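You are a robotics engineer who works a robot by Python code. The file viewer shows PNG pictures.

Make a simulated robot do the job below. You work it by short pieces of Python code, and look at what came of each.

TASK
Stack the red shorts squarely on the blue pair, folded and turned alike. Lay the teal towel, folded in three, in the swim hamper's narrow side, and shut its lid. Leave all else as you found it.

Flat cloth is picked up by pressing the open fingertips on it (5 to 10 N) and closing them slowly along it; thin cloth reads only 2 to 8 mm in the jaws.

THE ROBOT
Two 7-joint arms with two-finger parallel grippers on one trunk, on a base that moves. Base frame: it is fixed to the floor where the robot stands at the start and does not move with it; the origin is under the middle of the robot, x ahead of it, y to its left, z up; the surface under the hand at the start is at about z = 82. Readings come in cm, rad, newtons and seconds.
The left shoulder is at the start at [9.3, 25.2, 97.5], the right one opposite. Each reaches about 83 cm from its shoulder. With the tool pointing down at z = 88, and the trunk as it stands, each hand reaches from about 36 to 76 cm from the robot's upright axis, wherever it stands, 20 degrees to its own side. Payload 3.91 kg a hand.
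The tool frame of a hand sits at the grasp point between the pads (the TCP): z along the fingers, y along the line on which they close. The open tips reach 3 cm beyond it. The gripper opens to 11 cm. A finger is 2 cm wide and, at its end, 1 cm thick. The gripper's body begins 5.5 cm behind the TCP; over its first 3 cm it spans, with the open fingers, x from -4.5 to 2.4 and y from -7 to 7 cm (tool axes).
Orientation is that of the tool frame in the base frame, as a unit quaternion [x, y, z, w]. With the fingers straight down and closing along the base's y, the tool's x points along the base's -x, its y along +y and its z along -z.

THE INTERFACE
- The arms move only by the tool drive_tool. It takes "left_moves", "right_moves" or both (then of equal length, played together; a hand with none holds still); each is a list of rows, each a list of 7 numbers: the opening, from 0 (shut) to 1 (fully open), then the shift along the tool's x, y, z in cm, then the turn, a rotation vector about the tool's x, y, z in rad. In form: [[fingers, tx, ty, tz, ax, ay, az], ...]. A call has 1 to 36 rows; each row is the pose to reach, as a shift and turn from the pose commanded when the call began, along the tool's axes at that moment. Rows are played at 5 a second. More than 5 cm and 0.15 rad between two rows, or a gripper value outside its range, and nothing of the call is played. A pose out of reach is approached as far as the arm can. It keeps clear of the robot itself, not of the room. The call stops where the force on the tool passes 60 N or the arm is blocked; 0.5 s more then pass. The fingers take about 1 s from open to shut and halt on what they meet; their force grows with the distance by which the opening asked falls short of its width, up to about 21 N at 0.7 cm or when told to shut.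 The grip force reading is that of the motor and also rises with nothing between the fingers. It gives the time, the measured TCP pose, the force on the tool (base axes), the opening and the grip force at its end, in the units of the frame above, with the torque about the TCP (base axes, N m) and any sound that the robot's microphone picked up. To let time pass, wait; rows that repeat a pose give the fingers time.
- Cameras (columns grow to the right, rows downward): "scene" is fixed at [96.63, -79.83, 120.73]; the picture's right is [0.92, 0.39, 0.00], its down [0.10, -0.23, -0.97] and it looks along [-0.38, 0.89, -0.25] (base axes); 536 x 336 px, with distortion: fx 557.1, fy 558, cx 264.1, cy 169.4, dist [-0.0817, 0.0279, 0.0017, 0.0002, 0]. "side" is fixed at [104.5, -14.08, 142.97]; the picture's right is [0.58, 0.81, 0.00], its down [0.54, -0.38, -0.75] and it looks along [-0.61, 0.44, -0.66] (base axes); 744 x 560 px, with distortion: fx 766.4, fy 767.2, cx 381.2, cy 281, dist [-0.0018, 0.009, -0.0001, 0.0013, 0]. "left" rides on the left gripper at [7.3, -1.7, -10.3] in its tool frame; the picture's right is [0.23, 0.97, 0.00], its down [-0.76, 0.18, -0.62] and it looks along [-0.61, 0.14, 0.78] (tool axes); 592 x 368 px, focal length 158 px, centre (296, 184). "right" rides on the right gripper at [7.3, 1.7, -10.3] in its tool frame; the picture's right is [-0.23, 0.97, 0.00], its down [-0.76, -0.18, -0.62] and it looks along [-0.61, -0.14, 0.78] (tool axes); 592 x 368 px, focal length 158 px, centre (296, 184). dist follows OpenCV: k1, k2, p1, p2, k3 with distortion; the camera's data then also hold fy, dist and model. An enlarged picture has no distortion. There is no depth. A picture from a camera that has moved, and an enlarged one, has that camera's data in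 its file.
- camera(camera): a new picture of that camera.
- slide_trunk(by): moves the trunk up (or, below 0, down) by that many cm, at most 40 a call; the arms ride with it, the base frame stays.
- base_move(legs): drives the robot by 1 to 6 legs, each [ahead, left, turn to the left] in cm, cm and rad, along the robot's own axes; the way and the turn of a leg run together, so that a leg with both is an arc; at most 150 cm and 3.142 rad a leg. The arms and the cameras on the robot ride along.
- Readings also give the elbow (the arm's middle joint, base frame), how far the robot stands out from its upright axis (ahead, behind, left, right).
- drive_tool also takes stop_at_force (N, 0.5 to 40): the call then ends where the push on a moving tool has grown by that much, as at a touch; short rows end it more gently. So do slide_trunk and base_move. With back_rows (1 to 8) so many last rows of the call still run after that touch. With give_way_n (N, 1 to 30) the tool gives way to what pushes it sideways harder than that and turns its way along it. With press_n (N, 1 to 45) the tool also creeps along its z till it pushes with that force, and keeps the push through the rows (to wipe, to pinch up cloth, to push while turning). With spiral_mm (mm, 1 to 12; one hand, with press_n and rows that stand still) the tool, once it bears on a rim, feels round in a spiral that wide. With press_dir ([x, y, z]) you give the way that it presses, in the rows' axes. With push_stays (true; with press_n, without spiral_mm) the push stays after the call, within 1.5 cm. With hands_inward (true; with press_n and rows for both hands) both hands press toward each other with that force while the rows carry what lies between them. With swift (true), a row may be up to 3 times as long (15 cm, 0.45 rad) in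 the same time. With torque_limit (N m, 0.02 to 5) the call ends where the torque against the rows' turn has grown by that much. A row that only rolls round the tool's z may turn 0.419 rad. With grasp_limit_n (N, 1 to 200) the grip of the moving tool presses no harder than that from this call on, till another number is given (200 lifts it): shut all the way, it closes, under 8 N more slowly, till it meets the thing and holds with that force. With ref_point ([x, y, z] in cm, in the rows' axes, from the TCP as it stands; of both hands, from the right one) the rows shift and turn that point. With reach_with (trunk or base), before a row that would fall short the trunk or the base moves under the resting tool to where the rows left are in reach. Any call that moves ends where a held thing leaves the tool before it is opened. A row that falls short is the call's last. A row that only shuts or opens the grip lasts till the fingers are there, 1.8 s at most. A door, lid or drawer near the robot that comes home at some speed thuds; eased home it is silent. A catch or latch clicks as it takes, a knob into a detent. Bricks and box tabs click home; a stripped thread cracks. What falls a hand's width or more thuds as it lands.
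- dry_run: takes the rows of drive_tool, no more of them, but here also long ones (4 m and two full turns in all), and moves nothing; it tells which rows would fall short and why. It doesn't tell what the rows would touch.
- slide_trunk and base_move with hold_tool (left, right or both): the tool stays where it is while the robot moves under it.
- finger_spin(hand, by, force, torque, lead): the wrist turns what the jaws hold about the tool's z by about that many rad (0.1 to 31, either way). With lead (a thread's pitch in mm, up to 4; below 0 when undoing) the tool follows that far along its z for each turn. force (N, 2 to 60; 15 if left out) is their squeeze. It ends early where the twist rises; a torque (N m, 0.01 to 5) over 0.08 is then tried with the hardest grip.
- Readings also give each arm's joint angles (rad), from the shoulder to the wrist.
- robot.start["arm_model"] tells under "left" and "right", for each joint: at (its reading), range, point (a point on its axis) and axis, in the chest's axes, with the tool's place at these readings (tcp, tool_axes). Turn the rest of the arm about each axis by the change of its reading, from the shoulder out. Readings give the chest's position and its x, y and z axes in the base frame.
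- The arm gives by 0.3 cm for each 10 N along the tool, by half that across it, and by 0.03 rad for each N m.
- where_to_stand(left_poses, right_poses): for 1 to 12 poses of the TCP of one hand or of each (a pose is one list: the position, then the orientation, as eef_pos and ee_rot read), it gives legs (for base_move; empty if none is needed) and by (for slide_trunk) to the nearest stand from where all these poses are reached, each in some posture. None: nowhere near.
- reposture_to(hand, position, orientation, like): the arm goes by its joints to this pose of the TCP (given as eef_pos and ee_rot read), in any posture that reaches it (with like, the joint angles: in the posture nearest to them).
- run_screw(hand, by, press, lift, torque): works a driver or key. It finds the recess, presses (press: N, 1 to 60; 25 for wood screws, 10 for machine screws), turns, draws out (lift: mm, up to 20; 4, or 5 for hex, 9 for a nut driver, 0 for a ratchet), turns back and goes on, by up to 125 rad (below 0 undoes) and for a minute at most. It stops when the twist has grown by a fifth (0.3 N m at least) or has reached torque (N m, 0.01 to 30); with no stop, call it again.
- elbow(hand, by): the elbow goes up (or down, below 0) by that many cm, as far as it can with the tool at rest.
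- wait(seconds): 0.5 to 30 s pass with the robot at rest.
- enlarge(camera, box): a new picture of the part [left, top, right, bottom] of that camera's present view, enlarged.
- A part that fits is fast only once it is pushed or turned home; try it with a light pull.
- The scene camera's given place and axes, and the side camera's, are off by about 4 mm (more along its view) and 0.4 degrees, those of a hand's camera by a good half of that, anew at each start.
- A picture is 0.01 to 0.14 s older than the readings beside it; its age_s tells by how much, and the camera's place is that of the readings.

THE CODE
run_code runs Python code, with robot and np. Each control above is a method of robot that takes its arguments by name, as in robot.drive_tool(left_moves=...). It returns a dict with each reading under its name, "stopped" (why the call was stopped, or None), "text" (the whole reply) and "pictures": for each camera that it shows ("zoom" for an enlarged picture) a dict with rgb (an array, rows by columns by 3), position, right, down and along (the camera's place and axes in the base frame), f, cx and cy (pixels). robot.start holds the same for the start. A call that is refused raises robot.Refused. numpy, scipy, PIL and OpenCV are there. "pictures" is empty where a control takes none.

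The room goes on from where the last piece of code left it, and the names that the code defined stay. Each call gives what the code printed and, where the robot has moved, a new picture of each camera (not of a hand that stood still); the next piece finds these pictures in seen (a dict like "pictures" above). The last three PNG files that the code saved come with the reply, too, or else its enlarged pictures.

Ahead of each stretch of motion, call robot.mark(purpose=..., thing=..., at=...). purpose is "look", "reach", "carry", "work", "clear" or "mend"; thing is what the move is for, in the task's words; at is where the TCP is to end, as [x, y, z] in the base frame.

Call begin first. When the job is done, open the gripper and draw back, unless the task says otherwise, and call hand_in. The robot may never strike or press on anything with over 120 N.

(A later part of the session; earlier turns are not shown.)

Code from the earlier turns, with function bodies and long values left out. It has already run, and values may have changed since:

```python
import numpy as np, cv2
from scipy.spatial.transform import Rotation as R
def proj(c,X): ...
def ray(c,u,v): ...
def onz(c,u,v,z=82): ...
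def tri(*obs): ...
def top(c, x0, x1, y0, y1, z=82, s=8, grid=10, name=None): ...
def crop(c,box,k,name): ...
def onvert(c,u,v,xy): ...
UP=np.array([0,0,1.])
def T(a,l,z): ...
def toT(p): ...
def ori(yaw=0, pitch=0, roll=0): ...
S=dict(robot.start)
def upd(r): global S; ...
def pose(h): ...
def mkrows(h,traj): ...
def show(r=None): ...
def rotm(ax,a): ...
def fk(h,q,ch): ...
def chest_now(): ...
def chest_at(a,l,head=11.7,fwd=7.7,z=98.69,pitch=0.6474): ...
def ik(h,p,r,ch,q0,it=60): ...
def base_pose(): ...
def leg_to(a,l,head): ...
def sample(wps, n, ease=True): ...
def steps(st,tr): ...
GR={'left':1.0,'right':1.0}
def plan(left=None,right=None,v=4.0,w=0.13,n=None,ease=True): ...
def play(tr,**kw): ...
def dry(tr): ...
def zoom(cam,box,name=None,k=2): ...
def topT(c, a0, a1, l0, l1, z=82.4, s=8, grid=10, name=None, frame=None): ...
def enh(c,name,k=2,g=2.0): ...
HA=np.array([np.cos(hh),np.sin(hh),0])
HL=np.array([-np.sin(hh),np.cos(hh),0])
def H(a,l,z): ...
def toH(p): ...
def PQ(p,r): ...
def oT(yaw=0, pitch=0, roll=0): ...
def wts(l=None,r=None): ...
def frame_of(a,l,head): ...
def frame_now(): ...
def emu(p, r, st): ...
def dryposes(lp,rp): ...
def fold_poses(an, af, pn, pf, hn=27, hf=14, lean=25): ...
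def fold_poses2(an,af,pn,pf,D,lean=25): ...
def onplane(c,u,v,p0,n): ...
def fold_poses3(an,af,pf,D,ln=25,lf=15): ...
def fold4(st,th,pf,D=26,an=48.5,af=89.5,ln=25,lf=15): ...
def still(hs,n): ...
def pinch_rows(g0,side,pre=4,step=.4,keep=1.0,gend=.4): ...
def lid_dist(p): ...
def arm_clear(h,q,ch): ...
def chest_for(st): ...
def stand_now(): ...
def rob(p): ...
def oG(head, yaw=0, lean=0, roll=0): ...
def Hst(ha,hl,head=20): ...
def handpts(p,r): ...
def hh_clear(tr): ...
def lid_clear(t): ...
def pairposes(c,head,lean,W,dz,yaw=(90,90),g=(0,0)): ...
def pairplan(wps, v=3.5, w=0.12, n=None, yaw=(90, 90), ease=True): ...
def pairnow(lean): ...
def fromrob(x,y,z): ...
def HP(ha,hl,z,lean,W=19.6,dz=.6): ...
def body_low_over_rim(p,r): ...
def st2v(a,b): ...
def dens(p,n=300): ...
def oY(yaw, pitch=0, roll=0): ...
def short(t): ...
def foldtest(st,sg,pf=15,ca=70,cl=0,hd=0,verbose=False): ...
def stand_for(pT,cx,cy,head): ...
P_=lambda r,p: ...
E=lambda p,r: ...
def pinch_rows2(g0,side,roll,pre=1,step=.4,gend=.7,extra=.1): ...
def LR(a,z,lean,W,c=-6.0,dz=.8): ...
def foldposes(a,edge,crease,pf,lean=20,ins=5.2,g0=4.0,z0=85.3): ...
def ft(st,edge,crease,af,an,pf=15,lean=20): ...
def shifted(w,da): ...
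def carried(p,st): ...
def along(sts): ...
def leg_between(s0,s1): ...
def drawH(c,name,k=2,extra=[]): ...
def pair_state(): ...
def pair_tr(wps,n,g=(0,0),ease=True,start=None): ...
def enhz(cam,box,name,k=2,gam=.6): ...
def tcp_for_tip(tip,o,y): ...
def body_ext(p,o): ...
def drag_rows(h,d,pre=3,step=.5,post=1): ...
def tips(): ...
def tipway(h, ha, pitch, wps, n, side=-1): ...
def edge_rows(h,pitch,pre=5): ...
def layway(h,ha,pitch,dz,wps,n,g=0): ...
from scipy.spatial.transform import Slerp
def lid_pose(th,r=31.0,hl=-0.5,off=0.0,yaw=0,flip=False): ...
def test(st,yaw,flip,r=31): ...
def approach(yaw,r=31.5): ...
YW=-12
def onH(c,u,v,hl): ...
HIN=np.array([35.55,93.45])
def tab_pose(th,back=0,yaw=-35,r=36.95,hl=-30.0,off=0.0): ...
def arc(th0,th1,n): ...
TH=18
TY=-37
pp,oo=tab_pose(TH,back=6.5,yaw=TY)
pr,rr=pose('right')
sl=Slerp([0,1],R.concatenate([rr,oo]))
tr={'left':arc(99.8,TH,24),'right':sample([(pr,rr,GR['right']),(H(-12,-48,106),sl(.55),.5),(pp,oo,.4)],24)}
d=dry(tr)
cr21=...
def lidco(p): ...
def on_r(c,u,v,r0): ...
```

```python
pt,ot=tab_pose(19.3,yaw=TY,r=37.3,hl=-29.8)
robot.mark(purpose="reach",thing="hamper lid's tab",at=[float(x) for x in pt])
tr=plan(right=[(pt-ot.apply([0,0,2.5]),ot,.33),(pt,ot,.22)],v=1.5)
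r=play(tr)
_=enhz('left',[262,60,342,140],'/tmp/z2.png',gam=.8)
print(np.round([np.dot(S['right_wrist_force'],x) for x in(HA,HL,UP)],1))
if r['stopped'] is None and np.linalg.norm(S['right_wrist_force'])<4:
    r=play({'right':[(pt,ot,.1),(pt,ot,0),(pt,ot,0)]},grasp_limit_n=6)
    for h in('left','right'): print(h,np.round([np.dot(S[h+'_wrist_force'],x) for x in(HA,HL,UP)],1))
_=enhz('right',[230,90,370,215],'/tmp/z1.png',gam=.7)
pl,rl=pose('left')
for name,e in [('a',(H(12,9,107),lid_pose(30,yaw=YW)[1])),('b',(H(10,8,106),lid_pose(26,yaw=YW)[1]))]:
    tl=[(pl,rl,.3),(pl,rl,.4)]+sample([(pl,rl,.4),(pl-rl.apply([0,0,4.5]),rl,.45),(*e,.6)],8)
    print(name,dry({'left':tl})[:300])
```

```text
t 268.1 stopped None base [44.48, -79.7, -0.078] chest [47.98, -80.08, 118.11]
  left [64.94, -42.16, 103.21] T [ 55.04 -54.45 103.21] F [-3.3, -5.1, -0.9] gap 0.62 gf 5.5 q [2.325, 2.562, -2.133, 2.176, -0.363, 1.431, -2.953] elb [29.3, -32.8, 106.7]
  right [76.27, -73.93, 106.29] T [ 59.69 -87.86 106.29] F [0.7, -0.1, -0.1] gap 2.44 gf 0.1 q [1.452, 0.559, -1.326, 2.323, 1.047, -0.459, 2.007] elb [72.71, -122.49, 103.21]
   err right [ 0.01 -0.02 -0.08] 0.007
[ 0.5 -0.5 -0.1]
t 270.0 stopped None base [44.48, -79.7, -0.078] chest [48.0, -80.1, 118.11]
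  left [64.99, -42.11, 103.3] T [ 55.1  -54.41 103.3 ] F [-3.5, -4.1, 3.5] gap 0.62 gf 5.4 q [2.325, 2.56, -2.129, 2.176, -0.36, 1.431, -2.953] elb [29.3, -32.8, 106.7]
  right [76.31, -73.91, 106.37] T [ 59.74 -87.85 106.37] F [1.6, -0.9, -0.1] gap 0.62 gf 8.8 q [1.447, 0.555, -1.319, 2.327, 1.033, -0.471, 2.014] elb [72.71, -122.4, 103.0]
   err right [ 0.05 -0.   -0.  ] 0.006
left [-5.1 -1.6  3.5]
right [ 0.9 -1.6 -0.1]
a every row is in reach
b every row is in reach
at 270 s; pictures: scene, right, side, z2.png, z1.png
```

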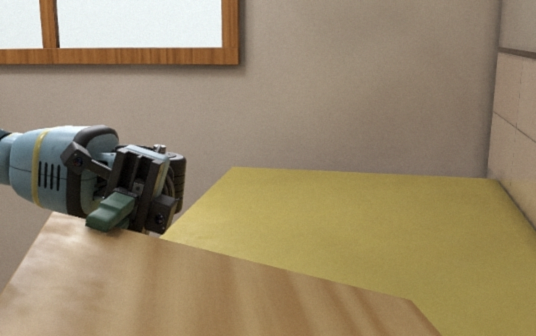

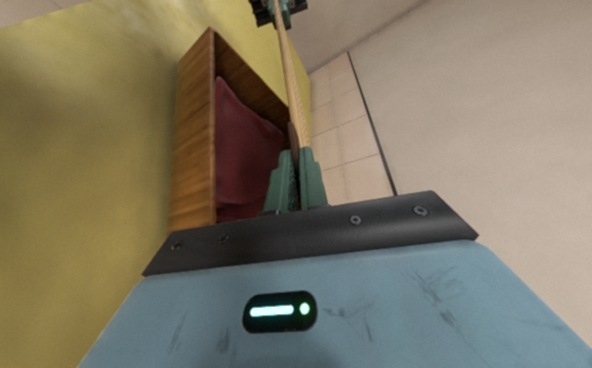

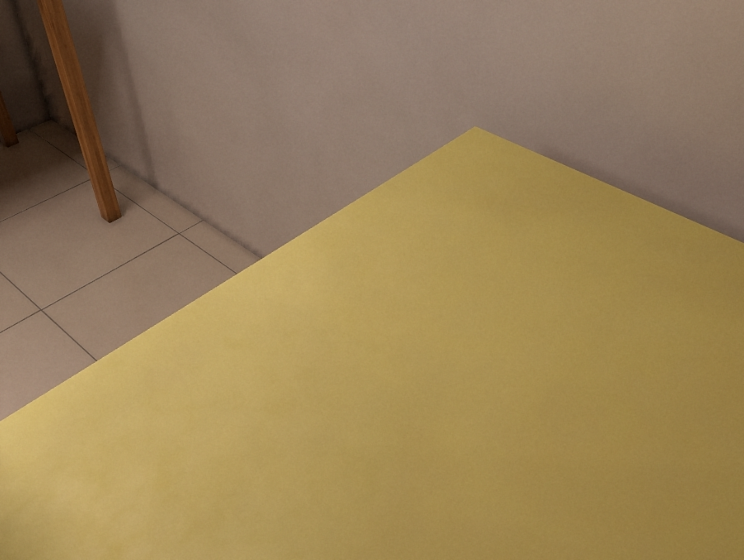

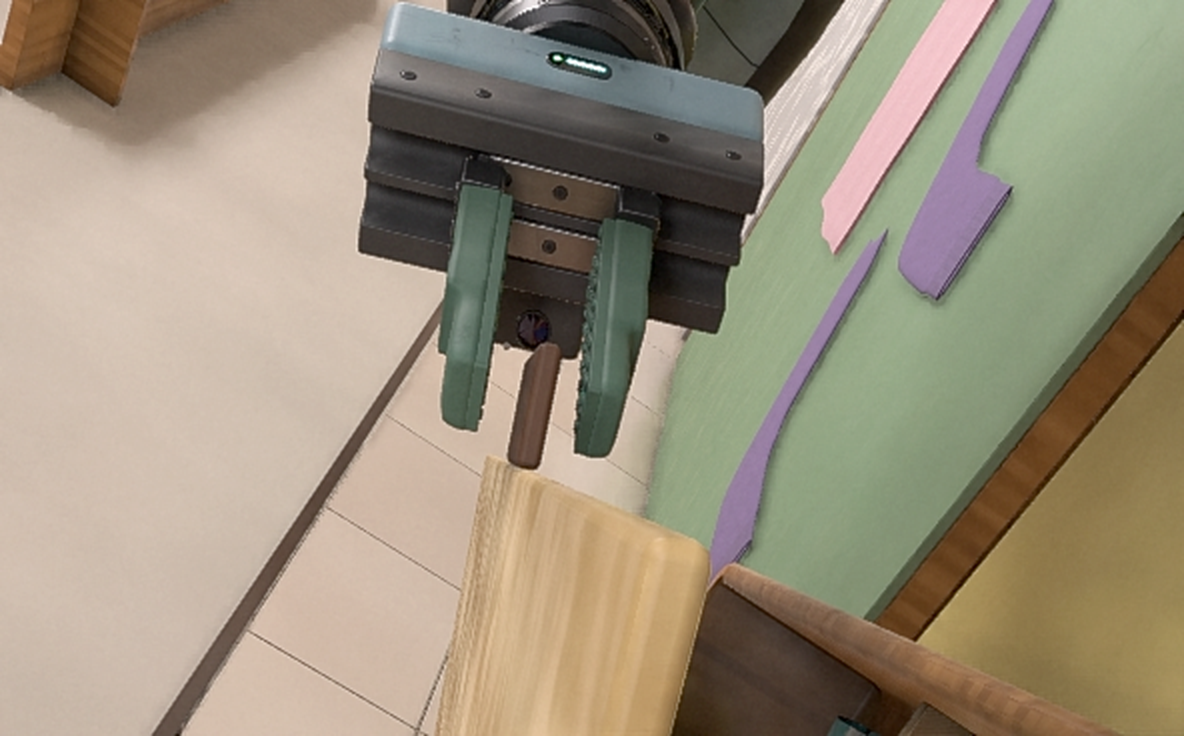

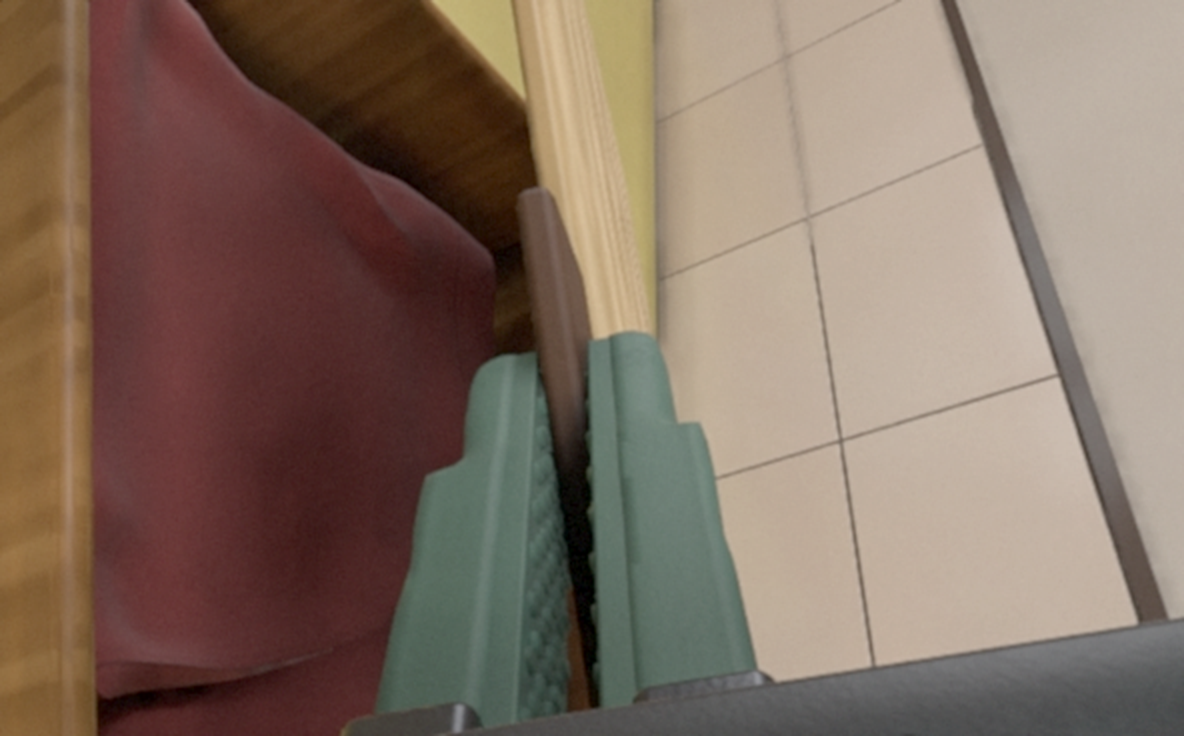

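```python
pl,rl=pose('left')
oend=lid_pose(32,yaw=YW)[1]
tl=[(pl,rl,.3),(pl,rl,.42)]+[(pl-rl.apply([0,0,d]),rl,.45) for d in(1.0,2.6,4.4)]
p5=tl[-1][0]
tl+=sample([(p5,rl,.45),(H(10,9.5,106.5),Slerp([0,1],R.concatenate([rl,oend]))(.5),.55),(H(14,12,109),oend,.6)],9,False)
u=np.arange(1,9)/8; u=.4*u+.6*(3*u**2-2*u**3)
trr=[(pt,ot,0)]*6+[(*tab_pose(19.3+(3.6-19.3)*x,yaw=TY,r=37.3,hl=-29.8),0) for x in u]
tr={'left':tl,'right':trr}
d=dry(tr); print(len(tl),len(trr),d[:300])
if d.startswith('every'):
    robot.mark(purpose="work",thing="hamper lid (ease it shut by its tab)",at=[float(x) for x in tab_pose(1,yaw=TY,r=37.3,hl=-29.8)[0]])
    r=play(tr)
    print(np.round([np.dot(S['right_wrist_force'],x) for x in(HA,HL,UP)],1),lidco(pose('right')[0]),toH(S['right_elbow']))
    cr23=enhz('right',[200,0,370,215],'/tmp/z1.png',gam=.7)
```

```text
14 14 every row is in reach
t 273.7 stopped None base [44.48, -79.7, -0.078] chest [48.06, -80.02, 118.11]
  left [66.16, -28.04, 108.96] T [ 59.1  -40.87 108.96] F [-1.2, -0.9, 2.5] gap 6.62 gf 0.1 q [2.222, 2.337, -1.899, 1.719, -0.105, 1.703, -2.704] elb [33.91, -27.59, 111.21]
  right [74.64, -74.98, 95.83] T [ 57.88 -88.56  95.83] F [6.0, 2.2, -0.1] gap 0.64 gf 8.8 q [1.234, 0.635, -1.546, 2.204, 0.812, -0.051, 1.655] elb [67.49, -124.3, 98.11]
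   err left [ 0.05  0.19 -0.04] 0.008
   err right [ 0.18  0.04 -0.08] 0.005
[ 6.3 -1.3 -0.1] [ 38.92283263   3.50563062 -32.26      ] [-35.3  -70.46  98.11]
at 274 s; pictures: scene, right, left, side, z1.png
```

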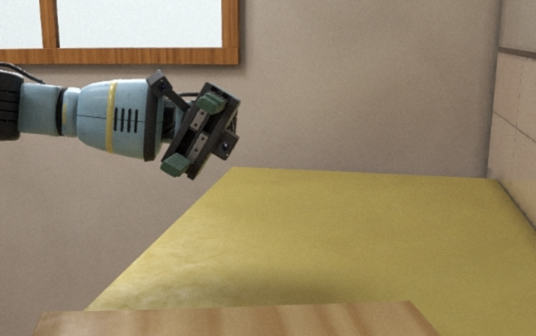

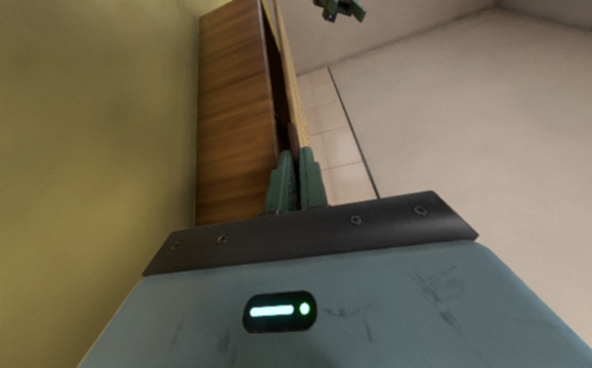

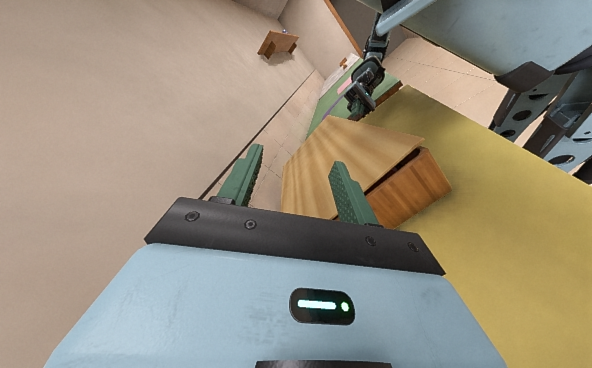

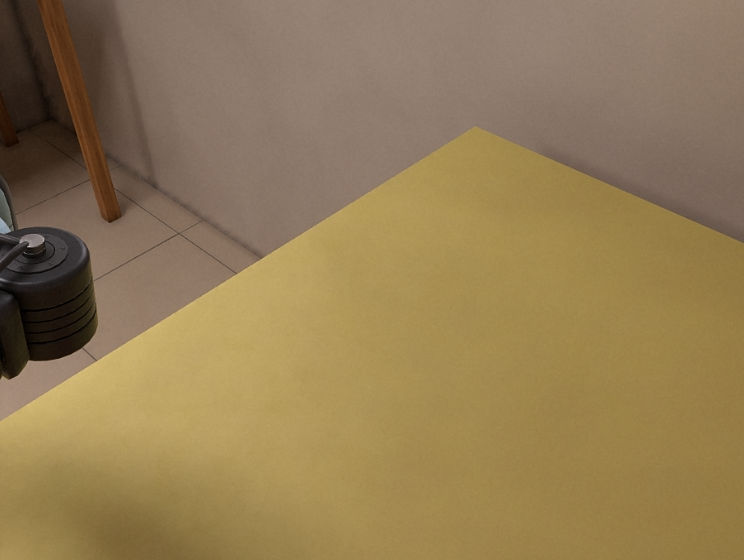

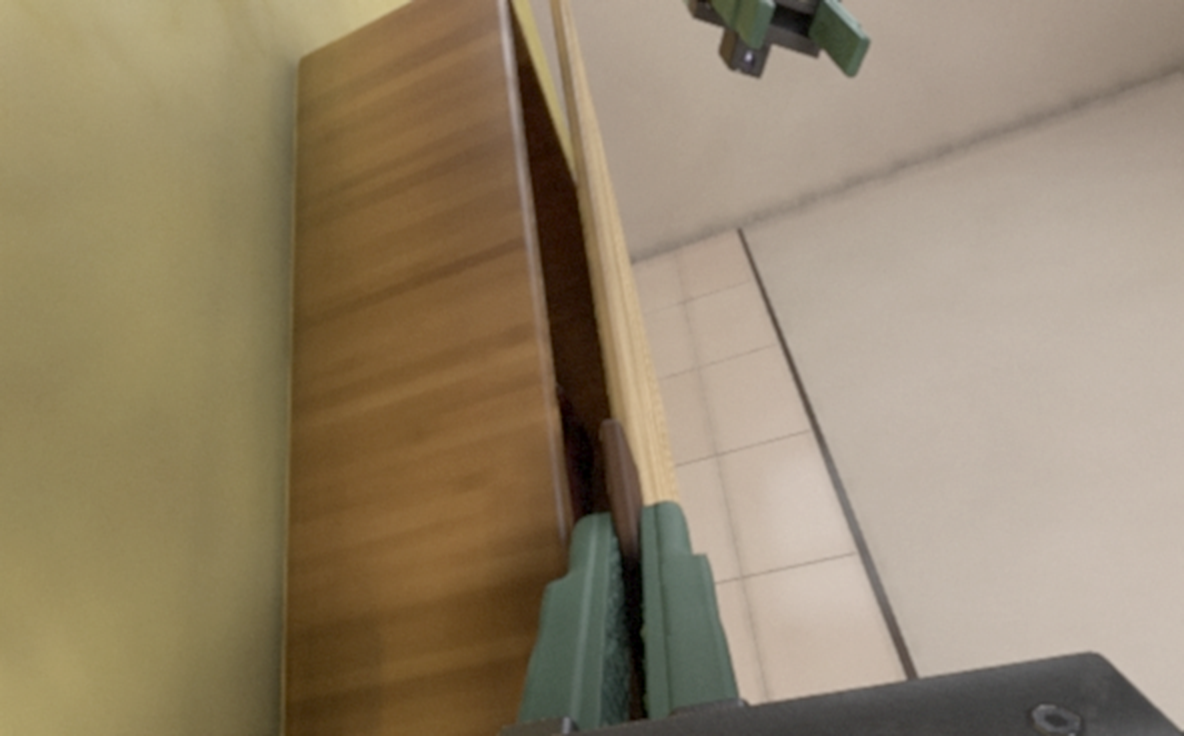

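```python
trr=[(*tab_pose(t,yaw=TY,r=37.17,hl=-29.8),0) for t in np.arange(3.1,-.9,-.4)]
r=play({'right':trr},stop_at_force=6)
print(r['text'][:400])
print(np.round([np.dot(S['right_wrist_force'],x) for x in(HA,HL,UP)],1),lidco(pose('right')[0]))
cr24=enhz('right',[200,0,370,215],'/tmp/z1.png',gam=.7)
_=enhz('left',[330,110,470,240],'/tmp/z2.png',gam=.8)
```

```text
t 276.4 stopped stopped in row 10 (right hand): the force on the tool changed by as much as was asked; the commanded pose now lies on the row's line, as far along as the tool got base [44.48, -79.7, -0.078] chest [48.03, -80.04, 118.11]
  left [66.13, -28.09, 108.97] T [ 59.06 -40.92 108.97] F [-1.2, -1.1, 2.8] gap 6.62 gf 0.0 q [2.222, 2.337, -1.899, 1.721, -0.105, 1.703, -2.704] elb [33.8, -27.59, 111.21]
  right [74.49, -75.0, 93.76] T [ 57.73 -88.55  93.76] F [4.0, 1.2, -0.1] gap 0.6 gf 6.6 q [1.237, 0.628, -1.623, 2.136, 0.771, 0.079, 1.602] elb [67.6, -124.08, 98.0]
   err right [-0.01 -0.01  0.65] 0.002
t: 276.4
left_eef_pos: [66.13, -28.09, 108.97]
left_ee_rot: [0.297, -0.6, 0.74, 0.063]
left_wrist_force: [-1.2, -1.1, 2.8]
left_moment: [0.39, 0.13, 0.13]
left_finger_gap: 6.62
left_grip_force: 0.0
left_joint angles: [2.222, 2.337, -1.899, 1.721, -0.105, 1.703, -2.704]
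left_elbow: [33.8, -27.59, 111.21]
right_eef_pos: [74.49, -75.0, 93.76]
right_ee_rot: [0.031, 0.705, 0.708, 0.035]
right_wrist_for
[ 4.  -1.1 -0.1] [ 38.99123235   0.4555352  -32.2       ]
at 276 s; pictures: scene, right, side, z1.png, z2.png
```

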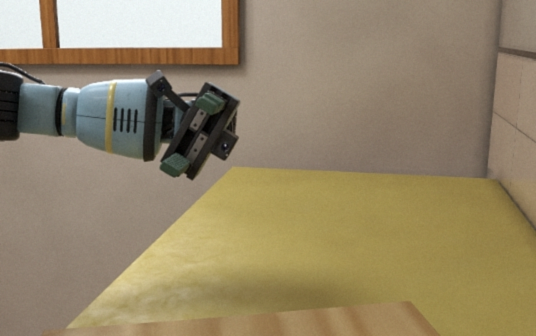

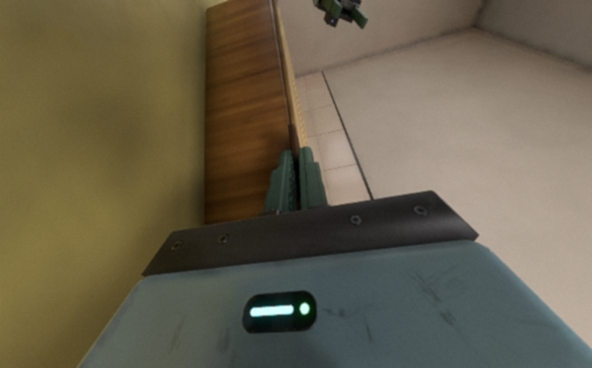

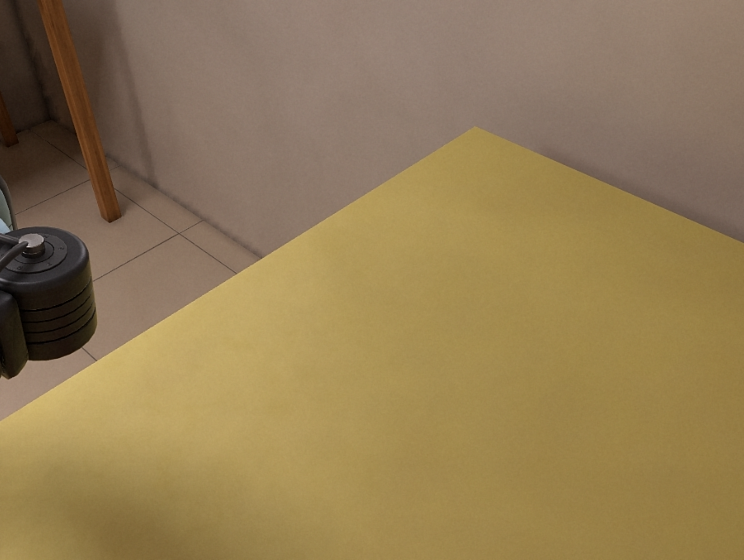

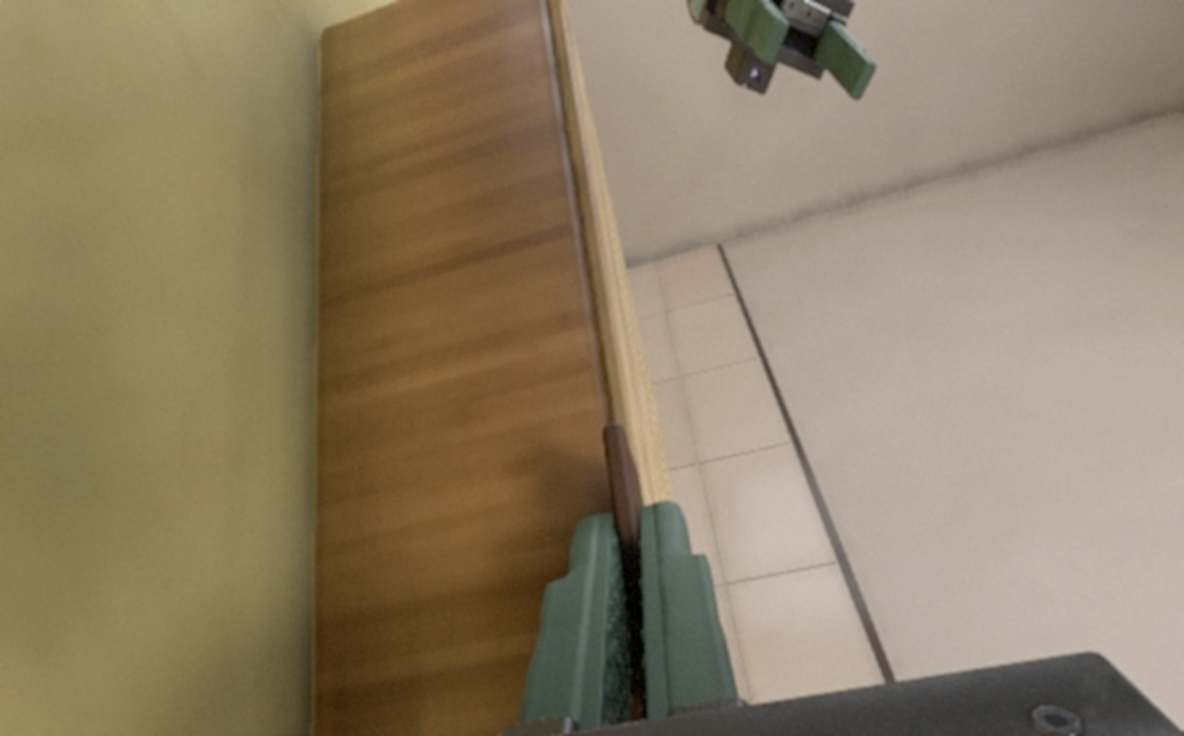

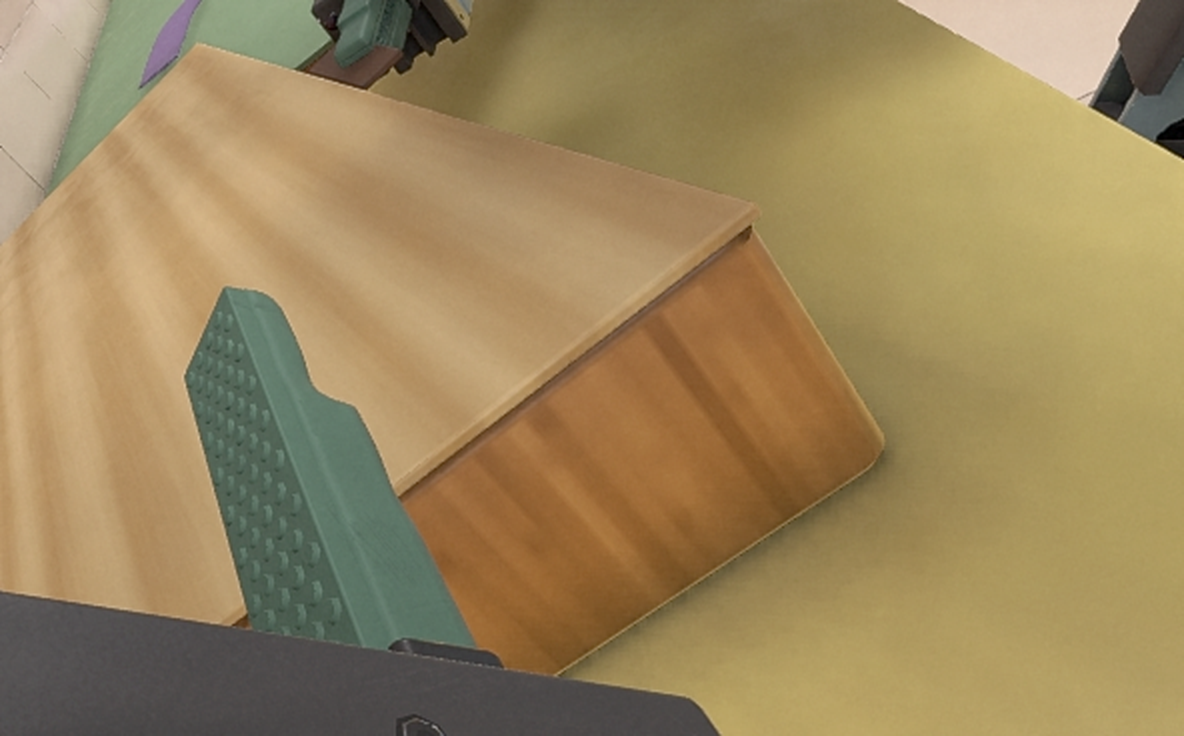

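```python
print([l for l in r['text'].split('\n') if any(w in l.lower() for w in('sound','thud','click','heard'))])
pr,rr=pose('right')
o2=oY(20+TY,0,70)
trr=[(pr,rr,.25),(pr,rr,.36)]+sample([(pr,rr,.36),(pr-rr.apply([0,0,4.5]),rr,.45),(H(-9,-43,98),Slerp([0,1],R.concatenate([rr,o2]))(.5),.65),(H(-11,-48,103),o2,.8)],10)
tr={'right':trr}
d=dry(tr); print(d[:300])
if d.startswith('every'):
    robot.mark(purpose="clear",thing="hamper lid",at=[float(x) for x in trr[-1][0]])
    r=play(tr,grasp_limit_n=200)
    print([l for l in r['text'].split('\n') if any(w in l.lower() for w in('sound','thud','click','heard'))])
    cr25=enhz('right',[150,0,420,215],'/tmp/z1.png',gam=.7)
    cl25=enhz('left',[385,135,465,205],'/tmp/z2.png',gam=.8)
    print('front-left rim now',onH(cl25,0,0,.3) is not None)
```

```text
[]
every row is in reach
t 279.5 stopped None base [44.48, -79.7, -0.078] chest [47.96, -80.03, 118.22]
  left [66.09, -28.1, 108.95] T [ 59.02 -40.92 108.95] F [-0.8, -1.3, 2.6] gap 6.62 gf 0.0 q [2.222, 2.337, -1.904, 1.719, -0.106, 1.703, -2.705] elb [33.79, -27.6, 111.31]
  right [76.3, -92.39, 103.09] T [  55.98 -105.94  103.09] F [0.4, 0.1, 0.0] gap 8.81 gf 0.0 q [2.55, 0.997, -2.555, 2.412, 0.454, 0.3, 2.424] elb [63.21, -133.7, 125.99]
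   err right [-0.06  0.03  0.09] 0.013
[]
front-left rim now True
at 279 s; pictures: scene, right, side, z1.png, z2.png
```

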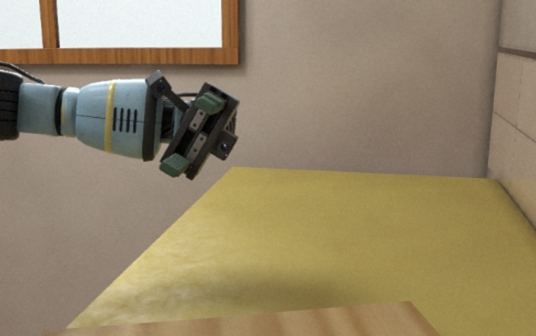

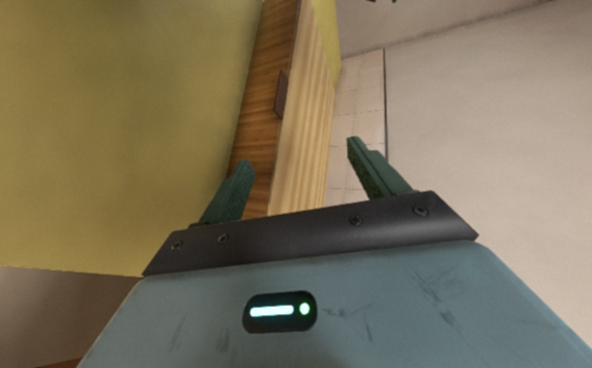

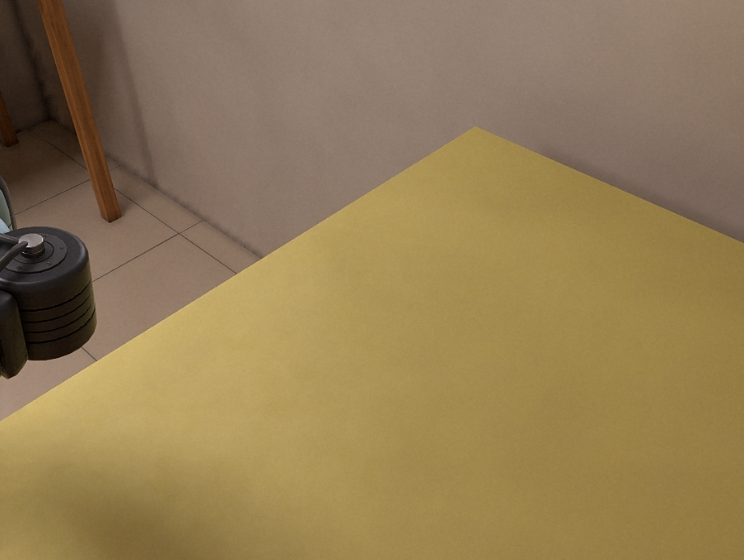

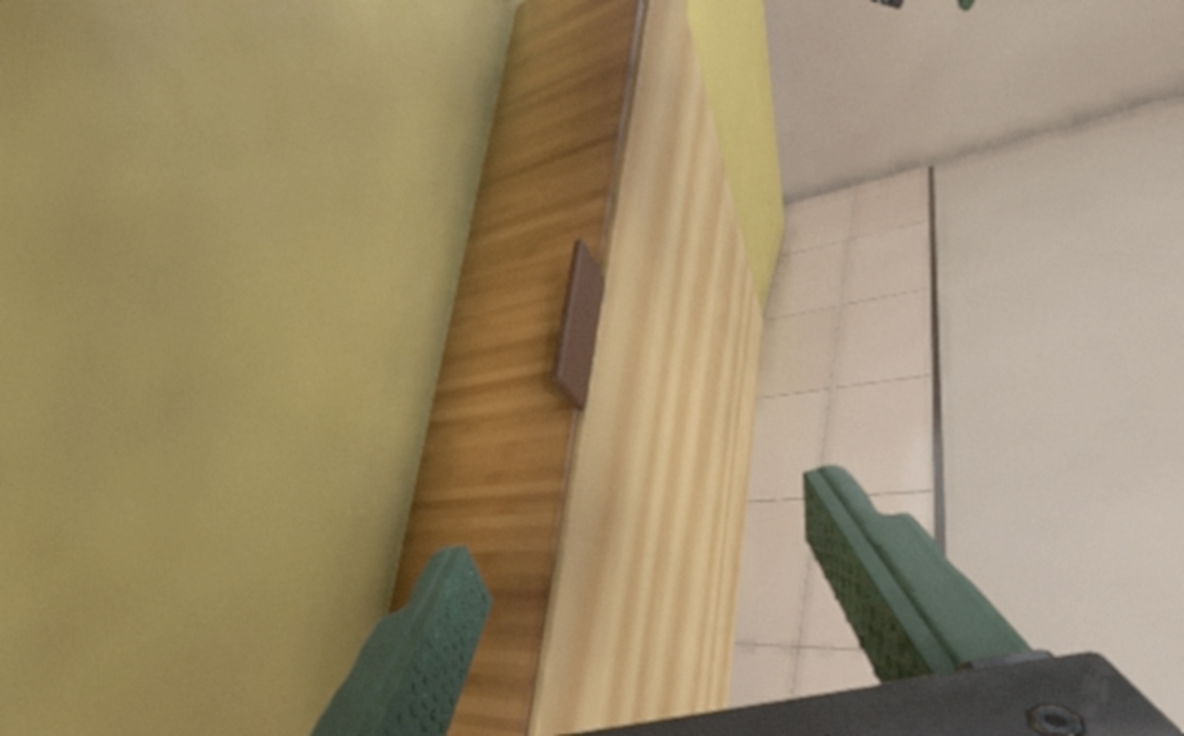

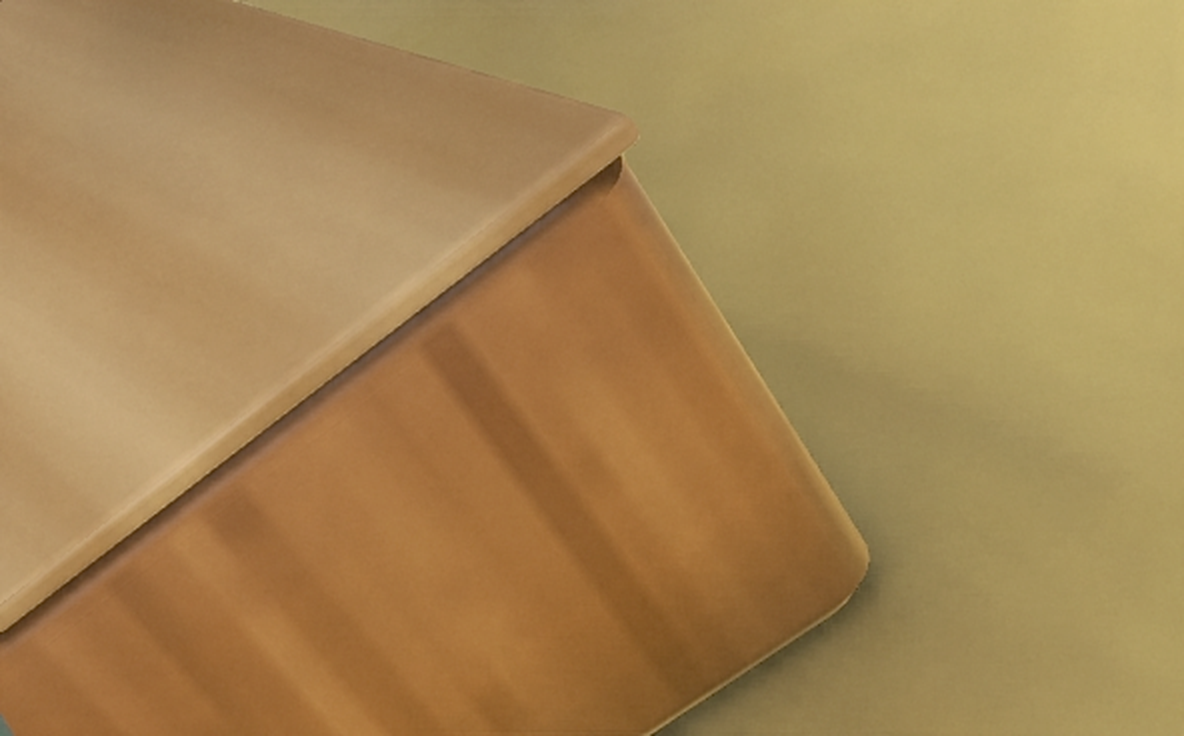

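```python
cs26=enhz('scene',[20,270,460,336],'/tmp/z1.png',gam=.9)
cS=robot.camera(camera='scene')['pictures']['scene']
g=cS['rgb'].astype(float)
for u in (100,160,220,280,340,400):
    col=g[285:335,u-2:u+3].mean(1); k=col[:,0]-col[:,1]; d=np.diff(k); v=285+int(d.argmax())+.5
    print(u,v,onH(cS,u,v,.3))
print('base corner',toH(onz(cl25,868/2,570/2,82.1)),'lid corner',onH(cl25,622/2,113/2,.3),'lid edge',onH(cl25,10/2,600/2,.3))
cl26=enhz('left',[280,150,440,235],'/tmp/z2.png',gam=.8)
print(toH(pose('left')[0]),toH(pose('right')[0]),S['left_finger_gap'],S['right_finger_gap'])
```

```text
100 325.5 [ 4.69  0.3  93.77]
160 320.5 [10.28  0.3  93.87]
220 316.5 [15.98  0.3  93.84]
280 311.5 [21.85  0.3  93.89]
340 305.5 [27.9   0.3  94.03]
400 301.5 [34.2   0.3  93.92]
base corner [-0.13 -0.23 82.1 ] lid corner [-0.25  0.3  93.67] lid edge [10.71  0.3  93.35]
[ 14.06  12.12 108.95] [-11.04 -47.94 103.09] 6.62 8.81
at 279 s; pictures: z1.png, z2.png
```

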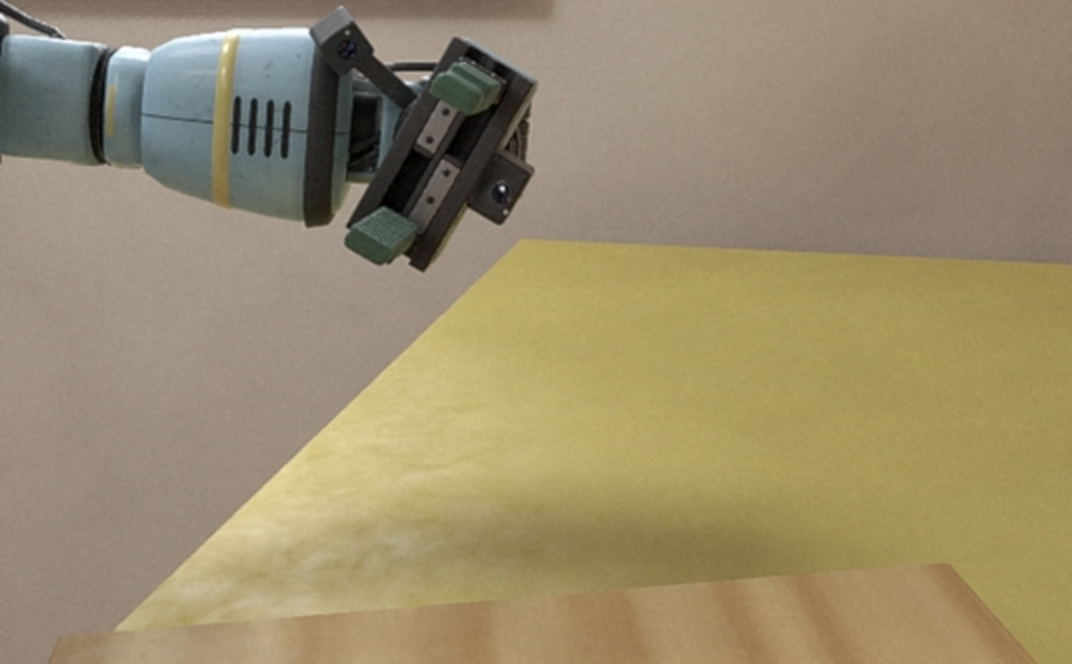

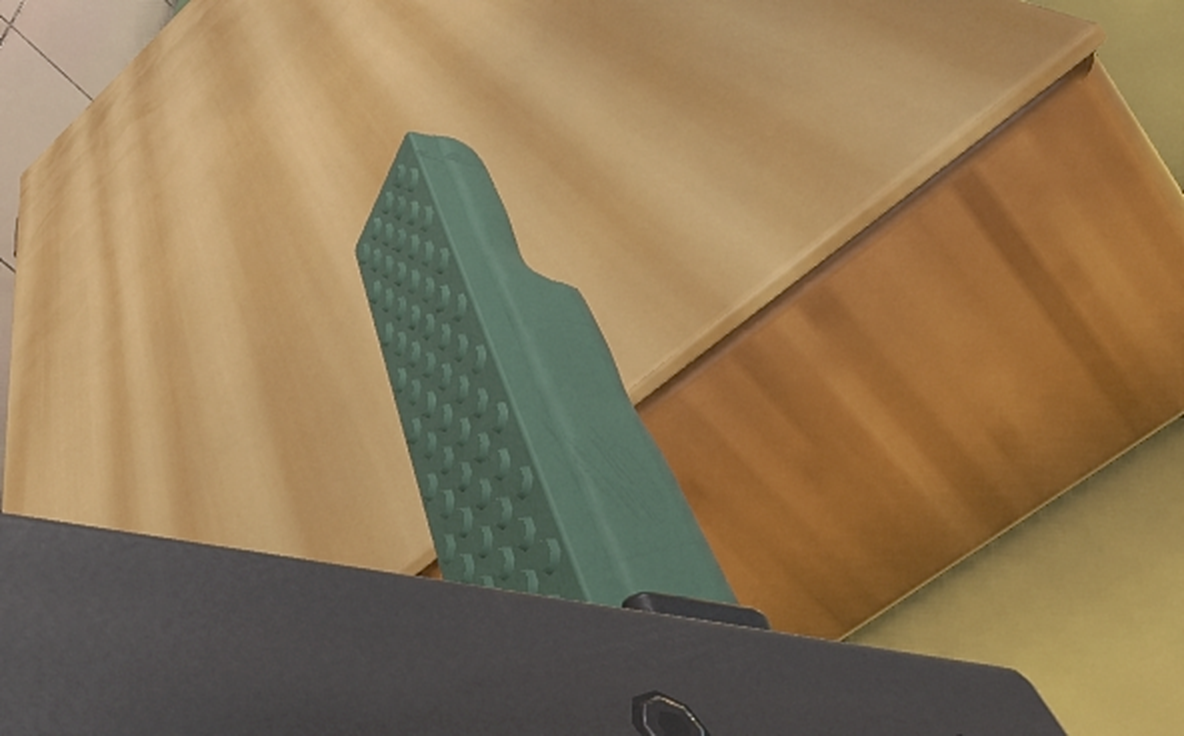

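Request:
hand_in()

```text
Handed in.
```

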